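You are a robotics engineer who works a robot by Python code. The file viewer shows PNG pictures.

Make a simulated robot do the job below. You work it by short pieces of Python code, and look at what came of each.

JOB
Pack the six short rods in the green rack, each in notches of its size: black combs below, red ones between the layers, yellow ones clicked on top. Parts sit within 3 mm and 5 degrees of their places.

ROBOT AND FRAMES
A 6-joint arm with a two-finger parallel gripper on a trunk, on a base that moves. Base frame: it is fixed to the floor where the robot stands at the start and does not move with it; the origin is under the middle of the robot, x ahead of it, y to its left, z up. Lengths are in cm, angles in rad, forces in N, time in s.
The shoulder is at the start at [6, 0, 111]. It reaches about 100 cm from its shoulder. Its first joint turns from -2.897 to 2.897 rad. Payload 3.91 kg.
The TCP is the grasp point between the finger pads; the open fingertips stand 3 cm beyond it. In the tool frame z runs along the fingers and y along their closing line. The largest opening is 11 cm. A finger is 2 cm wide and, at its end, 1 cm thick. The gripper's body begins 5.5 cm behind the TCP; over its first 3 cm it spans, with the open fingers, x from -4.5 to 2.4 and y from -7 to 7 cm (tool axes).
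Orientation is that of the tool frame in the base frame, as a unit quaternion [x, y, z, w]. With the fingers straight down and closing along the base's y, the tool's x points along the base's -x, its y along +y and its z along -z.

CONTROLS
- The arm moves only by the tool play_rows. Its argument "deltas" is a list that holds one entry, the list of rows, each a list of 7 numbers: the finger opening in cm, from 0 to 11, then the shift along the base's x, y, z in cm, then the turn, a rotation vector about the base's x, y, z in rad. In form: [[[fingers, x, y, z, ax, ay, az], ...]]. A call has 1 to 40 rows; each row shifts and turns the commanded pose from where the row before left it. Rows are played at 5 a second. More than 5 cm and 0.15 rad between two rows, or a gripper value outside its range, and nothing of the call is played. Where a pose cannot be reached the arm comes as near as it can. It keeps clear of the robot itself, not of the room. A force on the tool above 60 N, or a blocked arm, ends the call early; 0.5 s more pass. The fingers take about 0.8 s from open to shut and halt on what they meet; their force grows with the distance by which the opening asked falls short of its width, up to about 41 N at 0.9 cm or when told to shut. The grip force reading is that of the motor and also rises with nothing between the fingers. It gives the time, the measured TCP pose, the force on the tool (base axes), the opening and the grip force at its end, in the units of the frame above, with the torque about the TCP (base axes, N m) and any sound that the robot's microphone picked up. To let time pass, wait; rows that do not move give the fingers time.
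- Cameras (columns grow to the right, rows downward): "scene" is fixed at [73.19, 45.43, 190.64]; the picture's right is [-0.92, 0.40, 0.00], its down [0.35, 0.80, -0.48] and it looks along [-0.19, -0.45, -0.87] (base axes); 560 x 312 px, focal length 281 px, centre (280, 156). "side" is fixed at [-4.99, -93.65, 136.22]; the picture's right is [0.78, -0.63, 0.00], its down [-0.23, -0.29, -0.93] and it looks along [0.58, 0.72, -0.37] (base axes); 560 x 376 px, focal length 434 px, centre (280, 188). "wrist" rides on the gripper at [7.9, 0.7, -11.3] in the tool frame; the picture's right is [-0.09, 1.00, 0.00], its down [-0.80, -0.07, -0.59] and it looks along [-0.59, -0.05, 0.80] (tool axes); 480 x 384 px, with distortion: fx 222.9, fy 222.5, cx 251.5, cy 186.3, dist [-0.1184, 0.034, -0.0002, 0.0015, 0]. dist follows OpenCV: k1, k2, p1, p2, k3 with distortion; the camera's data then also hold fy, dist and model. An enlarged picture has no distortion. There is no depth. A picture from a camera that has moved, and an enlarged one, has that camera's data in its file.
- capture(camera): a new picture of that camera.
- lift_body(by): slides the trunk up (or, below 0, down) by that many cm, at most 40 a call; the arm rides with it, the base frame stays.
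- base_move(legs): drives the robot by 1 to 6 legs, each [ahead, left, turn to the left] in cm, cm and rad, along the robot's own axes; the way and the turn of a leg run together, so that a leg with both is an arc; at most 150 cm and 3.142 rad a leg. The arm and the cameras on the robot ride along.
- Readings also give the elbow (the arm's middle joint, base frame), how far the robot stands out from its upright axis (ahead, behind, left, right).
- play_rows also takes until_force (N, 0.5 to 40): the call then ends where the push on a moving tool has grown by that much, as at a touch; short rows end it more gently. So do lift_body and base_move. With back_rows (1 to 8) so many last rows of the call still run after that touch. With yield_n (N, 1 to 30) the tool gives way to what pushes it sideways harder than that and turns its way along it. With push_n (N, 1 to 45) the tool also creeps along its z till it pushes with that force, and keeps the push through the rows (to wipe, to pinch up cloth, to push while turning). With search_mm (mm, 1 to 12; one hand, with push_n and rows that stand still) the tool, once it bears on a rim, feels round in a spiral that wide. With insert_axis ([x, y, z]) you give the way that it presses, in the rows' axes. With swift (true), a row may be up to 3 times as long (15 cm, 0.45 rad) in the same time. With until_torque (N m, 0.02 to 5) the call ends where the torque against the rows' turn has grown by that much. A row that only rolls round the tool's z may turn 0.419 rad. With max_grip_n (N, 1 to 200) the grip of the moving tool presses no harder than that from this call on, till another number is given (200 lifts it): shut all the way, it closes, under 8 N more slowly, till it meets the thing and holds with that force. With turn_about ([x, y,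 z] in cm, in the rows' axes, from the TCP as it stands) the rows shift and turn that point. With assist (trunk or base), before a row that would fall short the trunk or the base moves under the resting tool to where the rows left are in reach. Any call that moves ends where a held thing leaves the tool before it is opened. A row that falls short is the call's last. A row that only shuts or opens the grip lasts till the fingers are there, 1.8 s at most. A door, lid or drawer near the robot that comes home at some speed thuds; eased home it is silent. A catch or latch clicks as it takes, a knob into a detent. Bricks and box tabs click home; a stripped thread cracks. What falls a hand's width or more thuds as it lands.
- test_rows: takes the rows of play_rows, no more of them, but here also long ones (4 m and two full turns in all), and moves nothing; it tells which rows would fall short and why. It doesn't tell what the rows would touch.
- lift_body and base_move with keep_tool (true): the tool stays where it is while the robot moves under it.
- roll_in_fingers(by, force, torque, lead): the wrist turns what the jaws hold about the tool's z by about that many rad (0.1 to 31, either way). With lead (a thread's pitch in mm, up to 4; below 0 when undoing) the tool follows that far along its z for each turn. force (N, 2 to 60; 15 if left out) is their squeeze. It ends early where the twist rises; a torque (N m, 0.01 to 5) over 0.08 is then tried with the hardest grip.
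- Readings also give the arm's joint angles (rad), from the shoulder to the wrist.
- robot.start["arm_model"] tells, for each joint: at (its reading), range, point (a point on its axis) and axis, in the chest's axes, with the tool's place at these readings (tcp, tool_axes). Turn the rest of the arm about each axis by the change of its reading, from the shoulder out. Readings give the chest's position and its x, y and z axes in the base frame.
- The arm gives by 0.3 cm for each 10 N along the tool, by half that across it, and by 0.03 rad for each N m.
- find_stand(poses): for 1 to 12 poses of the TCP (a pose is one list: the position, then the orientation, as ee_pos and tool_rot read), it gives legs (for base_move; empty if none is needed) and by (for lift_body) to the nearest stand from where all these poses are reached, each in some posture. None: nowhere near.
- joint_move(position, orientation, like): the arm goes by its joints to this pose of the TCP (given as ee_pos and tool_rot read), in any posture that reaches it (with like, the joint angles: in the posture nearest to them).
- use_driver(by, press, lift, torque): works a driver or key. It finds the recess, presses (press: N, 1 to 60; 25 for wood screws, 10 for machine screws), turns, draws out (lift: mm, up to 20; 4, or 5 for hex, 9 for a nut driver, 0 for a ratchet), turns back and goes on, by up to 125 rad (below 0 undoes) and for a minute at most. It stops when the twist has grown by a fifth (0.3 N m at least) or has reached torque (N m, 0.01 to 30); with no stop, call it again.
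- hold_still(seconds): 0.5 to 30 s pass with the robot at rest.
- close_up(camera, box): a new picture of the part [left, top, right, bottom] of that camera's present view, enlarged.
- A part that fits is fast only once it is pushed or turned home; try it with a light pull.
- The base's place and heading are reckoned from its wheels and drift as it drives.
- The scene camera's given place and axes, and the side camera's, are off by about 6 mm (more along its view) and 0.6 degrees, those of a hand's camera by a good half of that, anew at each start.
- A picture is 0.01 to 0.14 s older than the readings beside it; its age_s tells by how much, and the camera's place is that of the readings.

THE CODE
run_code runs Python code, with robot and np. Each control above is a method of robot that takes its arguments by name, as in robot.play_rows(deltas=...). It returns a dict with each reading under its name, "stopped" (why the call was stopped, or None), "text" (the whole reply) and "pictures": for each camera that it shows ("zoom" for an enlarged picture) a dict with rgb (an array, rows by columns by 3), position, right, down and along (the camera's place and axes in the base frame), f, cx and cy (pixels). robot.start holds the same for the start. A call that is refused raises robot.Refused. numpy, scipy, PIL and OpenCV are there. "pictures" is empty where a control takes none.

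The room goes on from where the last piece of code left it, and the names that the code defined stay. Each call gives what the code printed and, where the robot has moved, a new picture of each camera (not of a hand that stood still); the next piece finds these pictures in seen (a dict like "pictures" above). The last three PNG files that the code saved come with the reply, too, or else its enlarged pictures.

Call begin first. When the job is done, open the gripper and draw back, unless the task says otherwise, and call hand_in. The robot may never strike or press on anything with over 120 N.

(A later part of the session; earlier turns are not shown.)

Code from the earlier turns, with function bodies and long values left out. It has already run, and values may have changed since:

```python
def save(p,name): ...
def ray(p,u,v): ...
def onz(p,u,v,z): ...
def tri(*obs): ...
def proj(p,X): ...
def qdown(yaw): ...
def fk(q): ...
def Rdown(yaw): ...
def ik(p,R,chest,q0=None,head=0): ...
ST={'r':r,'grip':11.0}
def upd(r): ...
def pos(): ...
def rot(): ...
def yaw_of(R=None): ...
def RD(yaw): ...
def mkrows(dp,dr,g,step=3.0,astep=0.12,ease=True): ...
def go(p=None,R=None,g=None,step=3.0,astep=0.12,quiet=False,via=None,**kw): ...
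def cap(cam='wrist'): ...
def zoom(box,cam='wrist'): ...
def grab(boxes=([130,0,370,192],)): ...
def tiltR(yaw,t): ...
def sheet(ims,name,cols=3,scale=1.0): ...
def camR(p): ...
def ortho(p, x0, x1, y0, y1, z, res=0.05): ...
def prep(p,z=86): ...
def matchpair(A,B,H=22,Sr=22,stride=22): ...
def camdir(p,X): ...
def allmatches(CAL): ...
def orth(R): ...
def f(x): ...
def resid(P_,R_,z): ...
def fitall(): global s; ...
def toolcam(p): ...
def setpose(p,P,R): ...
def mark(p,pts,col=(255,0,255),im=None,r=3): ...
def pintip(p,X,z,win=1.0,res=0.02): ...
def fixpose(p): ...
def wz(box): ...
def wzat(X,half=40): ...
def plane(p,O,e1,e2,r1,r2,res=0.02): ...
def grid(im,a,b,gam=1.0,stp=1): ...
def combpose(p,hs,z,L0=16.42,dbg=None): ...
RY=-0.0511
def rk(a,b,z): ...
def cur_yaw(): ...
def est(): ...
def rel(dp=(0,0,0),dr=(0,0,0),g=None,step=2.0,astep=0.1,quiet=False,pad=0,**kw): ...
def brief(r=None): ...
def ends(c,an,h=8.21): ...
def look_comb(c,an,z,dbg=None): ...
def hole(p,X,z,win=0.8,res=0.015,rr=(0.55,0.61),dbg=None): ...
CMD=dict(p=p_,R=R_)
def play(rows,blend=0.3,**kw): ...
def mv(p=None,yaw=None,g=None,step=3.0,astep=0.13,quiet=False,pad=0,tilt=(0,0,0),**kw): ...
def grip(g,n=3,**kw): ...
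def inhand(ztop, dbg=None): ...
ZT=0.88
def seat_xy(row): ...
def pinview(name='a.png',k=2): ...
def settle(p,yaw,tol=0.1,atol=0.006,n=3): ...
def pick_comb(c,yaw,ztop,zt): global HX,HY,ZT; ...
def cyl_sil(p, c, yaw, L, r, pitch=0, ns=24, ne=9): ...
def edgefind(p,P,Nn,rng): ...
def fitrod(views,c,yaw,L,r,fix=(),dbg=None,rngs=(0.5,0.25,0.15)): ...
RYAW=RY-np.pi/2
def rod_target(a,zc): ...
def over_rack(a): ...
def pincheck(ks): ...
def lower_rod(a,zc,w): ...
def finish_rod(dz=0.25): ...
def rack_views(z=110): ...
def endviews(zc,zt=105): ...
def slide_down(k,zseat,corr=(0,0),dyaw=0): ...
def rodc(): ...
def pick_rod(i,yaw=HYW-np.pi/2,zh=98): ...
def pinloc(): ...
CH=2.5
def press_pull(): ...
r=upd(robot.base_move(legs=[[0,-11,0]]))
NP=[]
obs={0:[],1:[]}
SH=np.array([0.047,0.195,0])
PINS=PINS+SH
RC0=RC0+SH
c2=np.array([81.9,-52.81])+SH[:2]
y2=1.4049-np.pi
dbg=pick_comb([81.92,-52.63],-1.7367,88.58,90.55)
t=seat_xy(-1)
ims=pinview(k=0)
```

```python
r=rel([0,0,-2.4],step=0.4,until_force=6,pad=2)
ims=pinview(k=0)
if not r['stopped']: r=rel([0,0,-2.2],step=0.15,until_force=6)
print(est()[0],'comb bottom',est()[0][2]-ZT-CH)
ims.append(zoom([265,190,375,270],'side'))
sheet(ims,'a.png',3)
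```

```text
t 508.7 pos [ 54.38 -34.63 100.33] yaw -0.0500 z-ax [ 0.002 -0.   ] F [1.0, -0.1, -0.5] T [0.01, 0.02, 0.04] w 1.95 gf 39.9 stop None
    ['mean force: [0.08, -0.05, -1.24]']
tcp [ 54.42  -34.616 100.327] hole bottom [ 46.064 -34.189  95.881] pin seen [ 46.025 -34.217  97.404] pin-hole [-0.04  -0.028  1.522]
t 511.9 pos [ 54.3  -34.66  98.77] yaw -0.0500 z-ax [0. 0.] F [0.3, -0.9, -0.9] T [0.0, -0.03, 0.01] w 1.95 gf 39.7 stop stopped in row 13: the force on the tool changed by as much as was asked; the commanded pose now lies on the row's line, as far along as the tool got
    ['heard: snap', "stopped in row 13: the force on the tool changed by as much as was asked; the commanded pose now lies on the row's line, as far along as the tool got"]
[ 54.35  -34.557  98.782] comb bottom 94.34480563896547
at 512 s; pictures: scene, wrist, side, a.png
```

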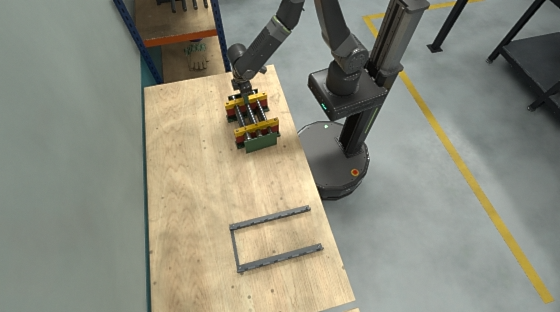

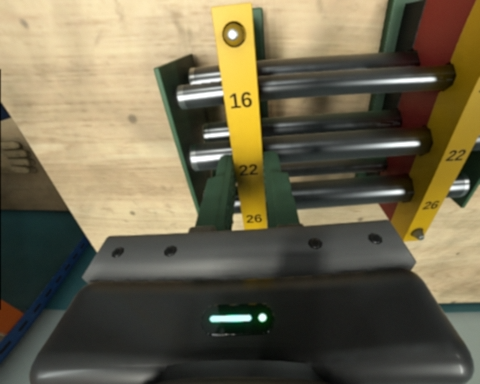

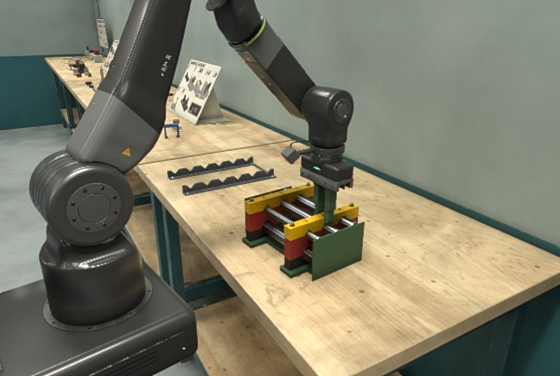

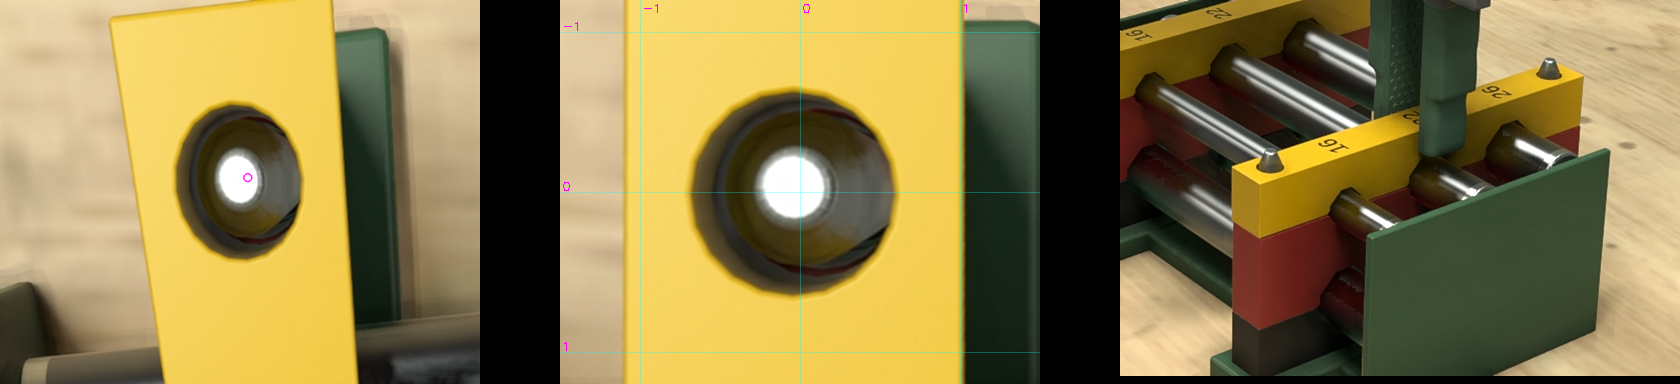

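```python
z0=est()[0][2]
r=rel([0,0,0.6],step=0.06,until_force=5);print(z0,est()[0][2])
grip(3.6,3)
CMD['p'],CMD['R']=est()
rel([0,0,3],step=1,quiet=True);rel([0,0,5],step=2.5,quiet=True)
ims,V=endviews(94.3,107)
sheet(ims,'a.png',1)
```

```text
t 513.2 pos [ 54.3  -34.66  98.77] yaw -0.0500 z-ax [0. 0.] F [-0.1, -0.3, -0.4] T [0.0, 0.04, 0.03] w 1.95 gf 40.0 stop stopped in row 4: the force on the tool changed by as much as was asked; the commanded pose now lies on the row's line, as far along as the tool got
    ["stopped in row 4: the force on the tool changed by as much as was asked; the commanded pose now lies on the row's line, as far along as the tool got"]
98.7823502157796 98.78300052291694
t 514.1 pos [ 54.32 -34.4   98.88] yaw -0.0500 z-ax [0. 0.] F [0.3, -0.2, -0.3] T [0.0, 0.0, -0.02] w 3.56 gf 0.0 stop None
    ['mean force: [0.05, -0.82, -0.16]']
at 522 s; pictures: scene, wrist, side, a.png
```

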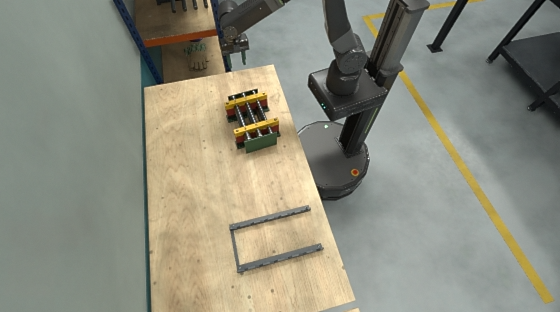

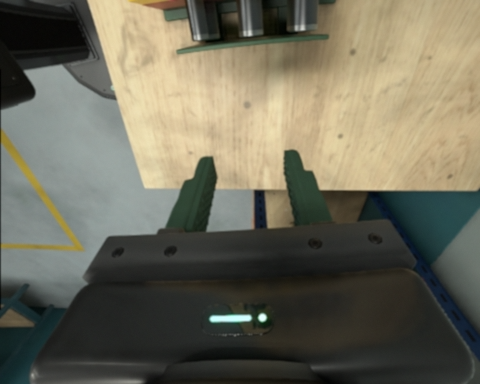

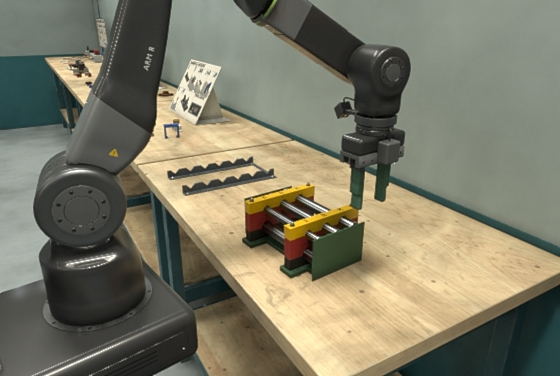

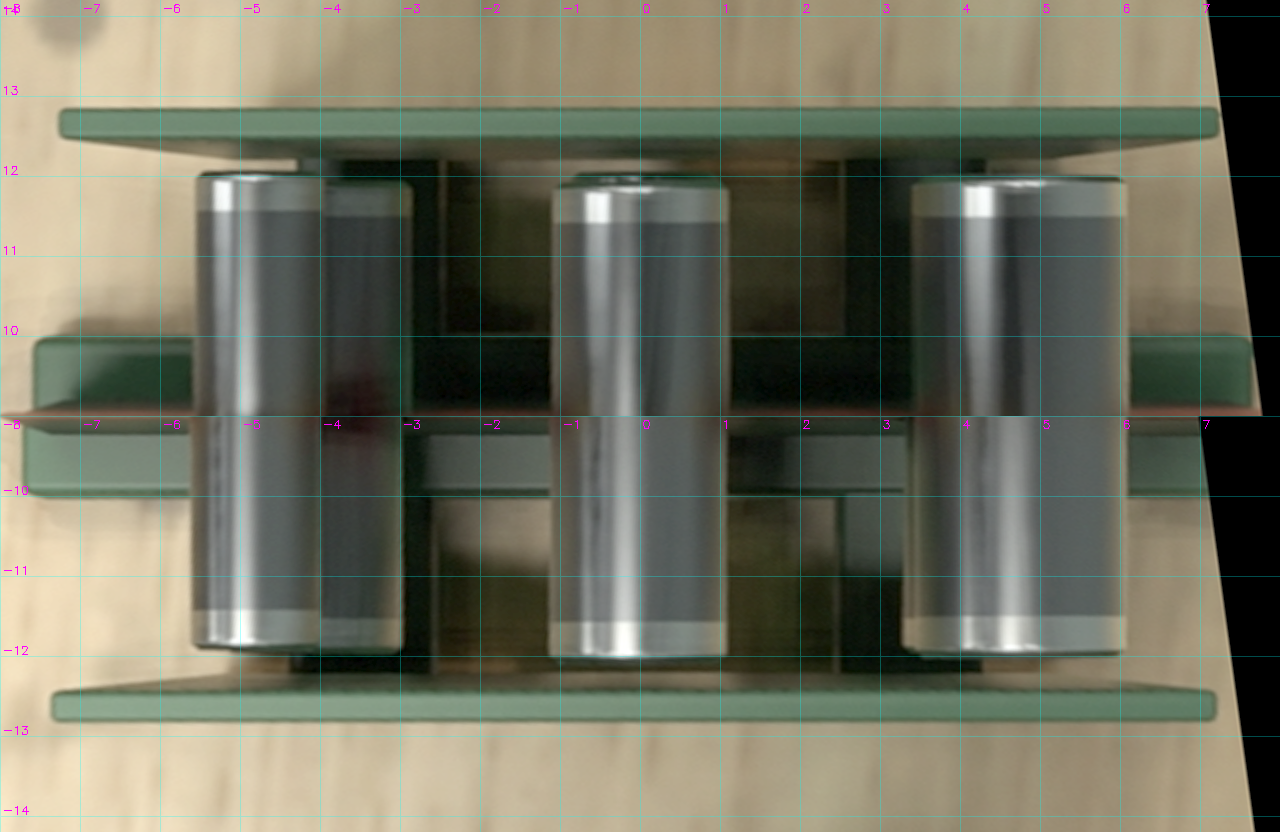

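```python
mv(rk(0,0,113),RY,g=11,quiet=True)
a=wz([120,0,380,208])
mv([42,-15,120],0.0)
brief(upd(robot.hold_still(seconds=1.5)))
sheet([a,zoom([230,170,380,290],'side'),zoom([205,80,305,160],'scene')],'a.png',3)
```

```text
t 527.5 pos [ 42.1  -15.29 119.81] yaw -0.0020 z-ax [0.002 0.002] F [-0.2, -0.1, 0.2] T [0.01, 0.0, 0.0] w 10.96 gf 0.1 stop None
t 529.0 pos [ 42.1  -15.28 119.81] yaw -0.0020 z-ax [0.002 0.002] F [-0.3, 0.3, 0.1] T [0.0, 0.03, 0.01] w 10.96 gf 0.0 stop None
    ['mean force: [0.08, -0.04, -0.32]']
at 529 s; pictures: scene, wrist, side, a.png
```

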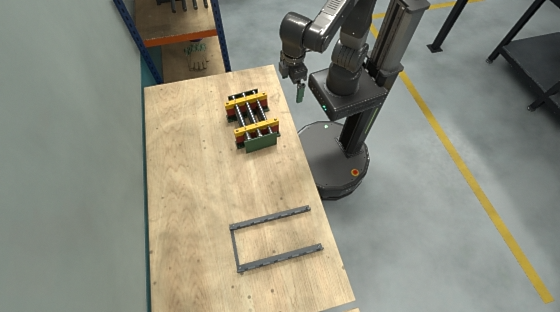

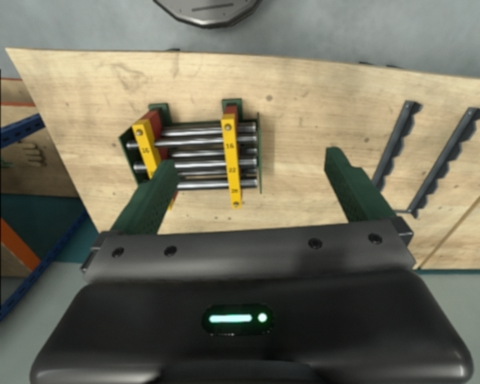

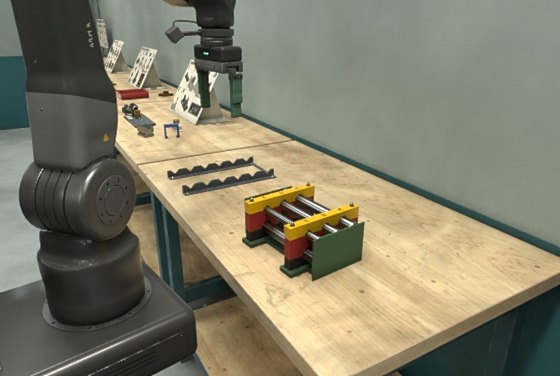

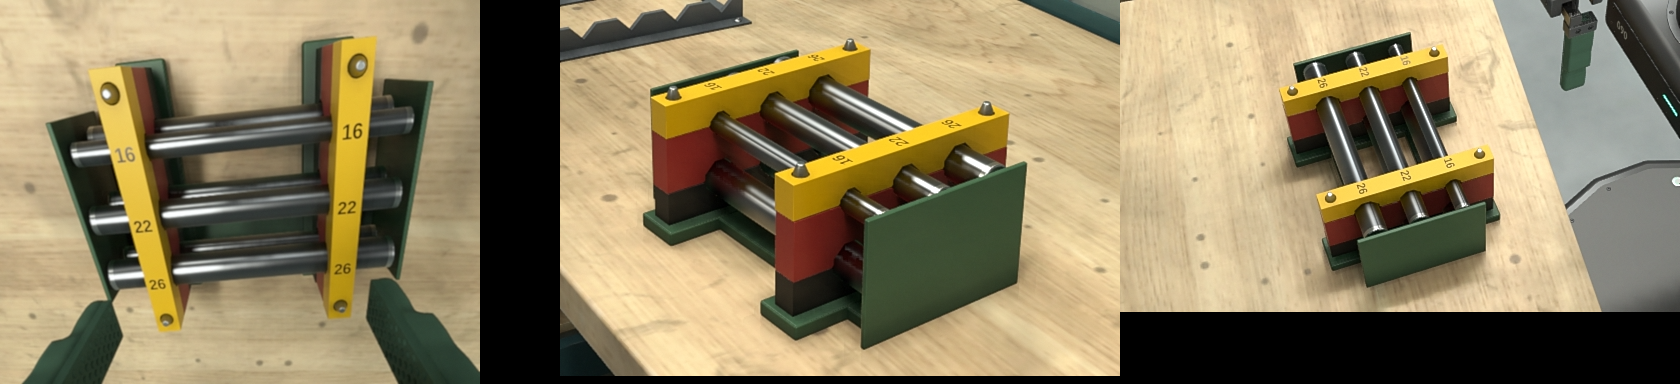

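Request:
hand_in()

```text
Handed in.
```

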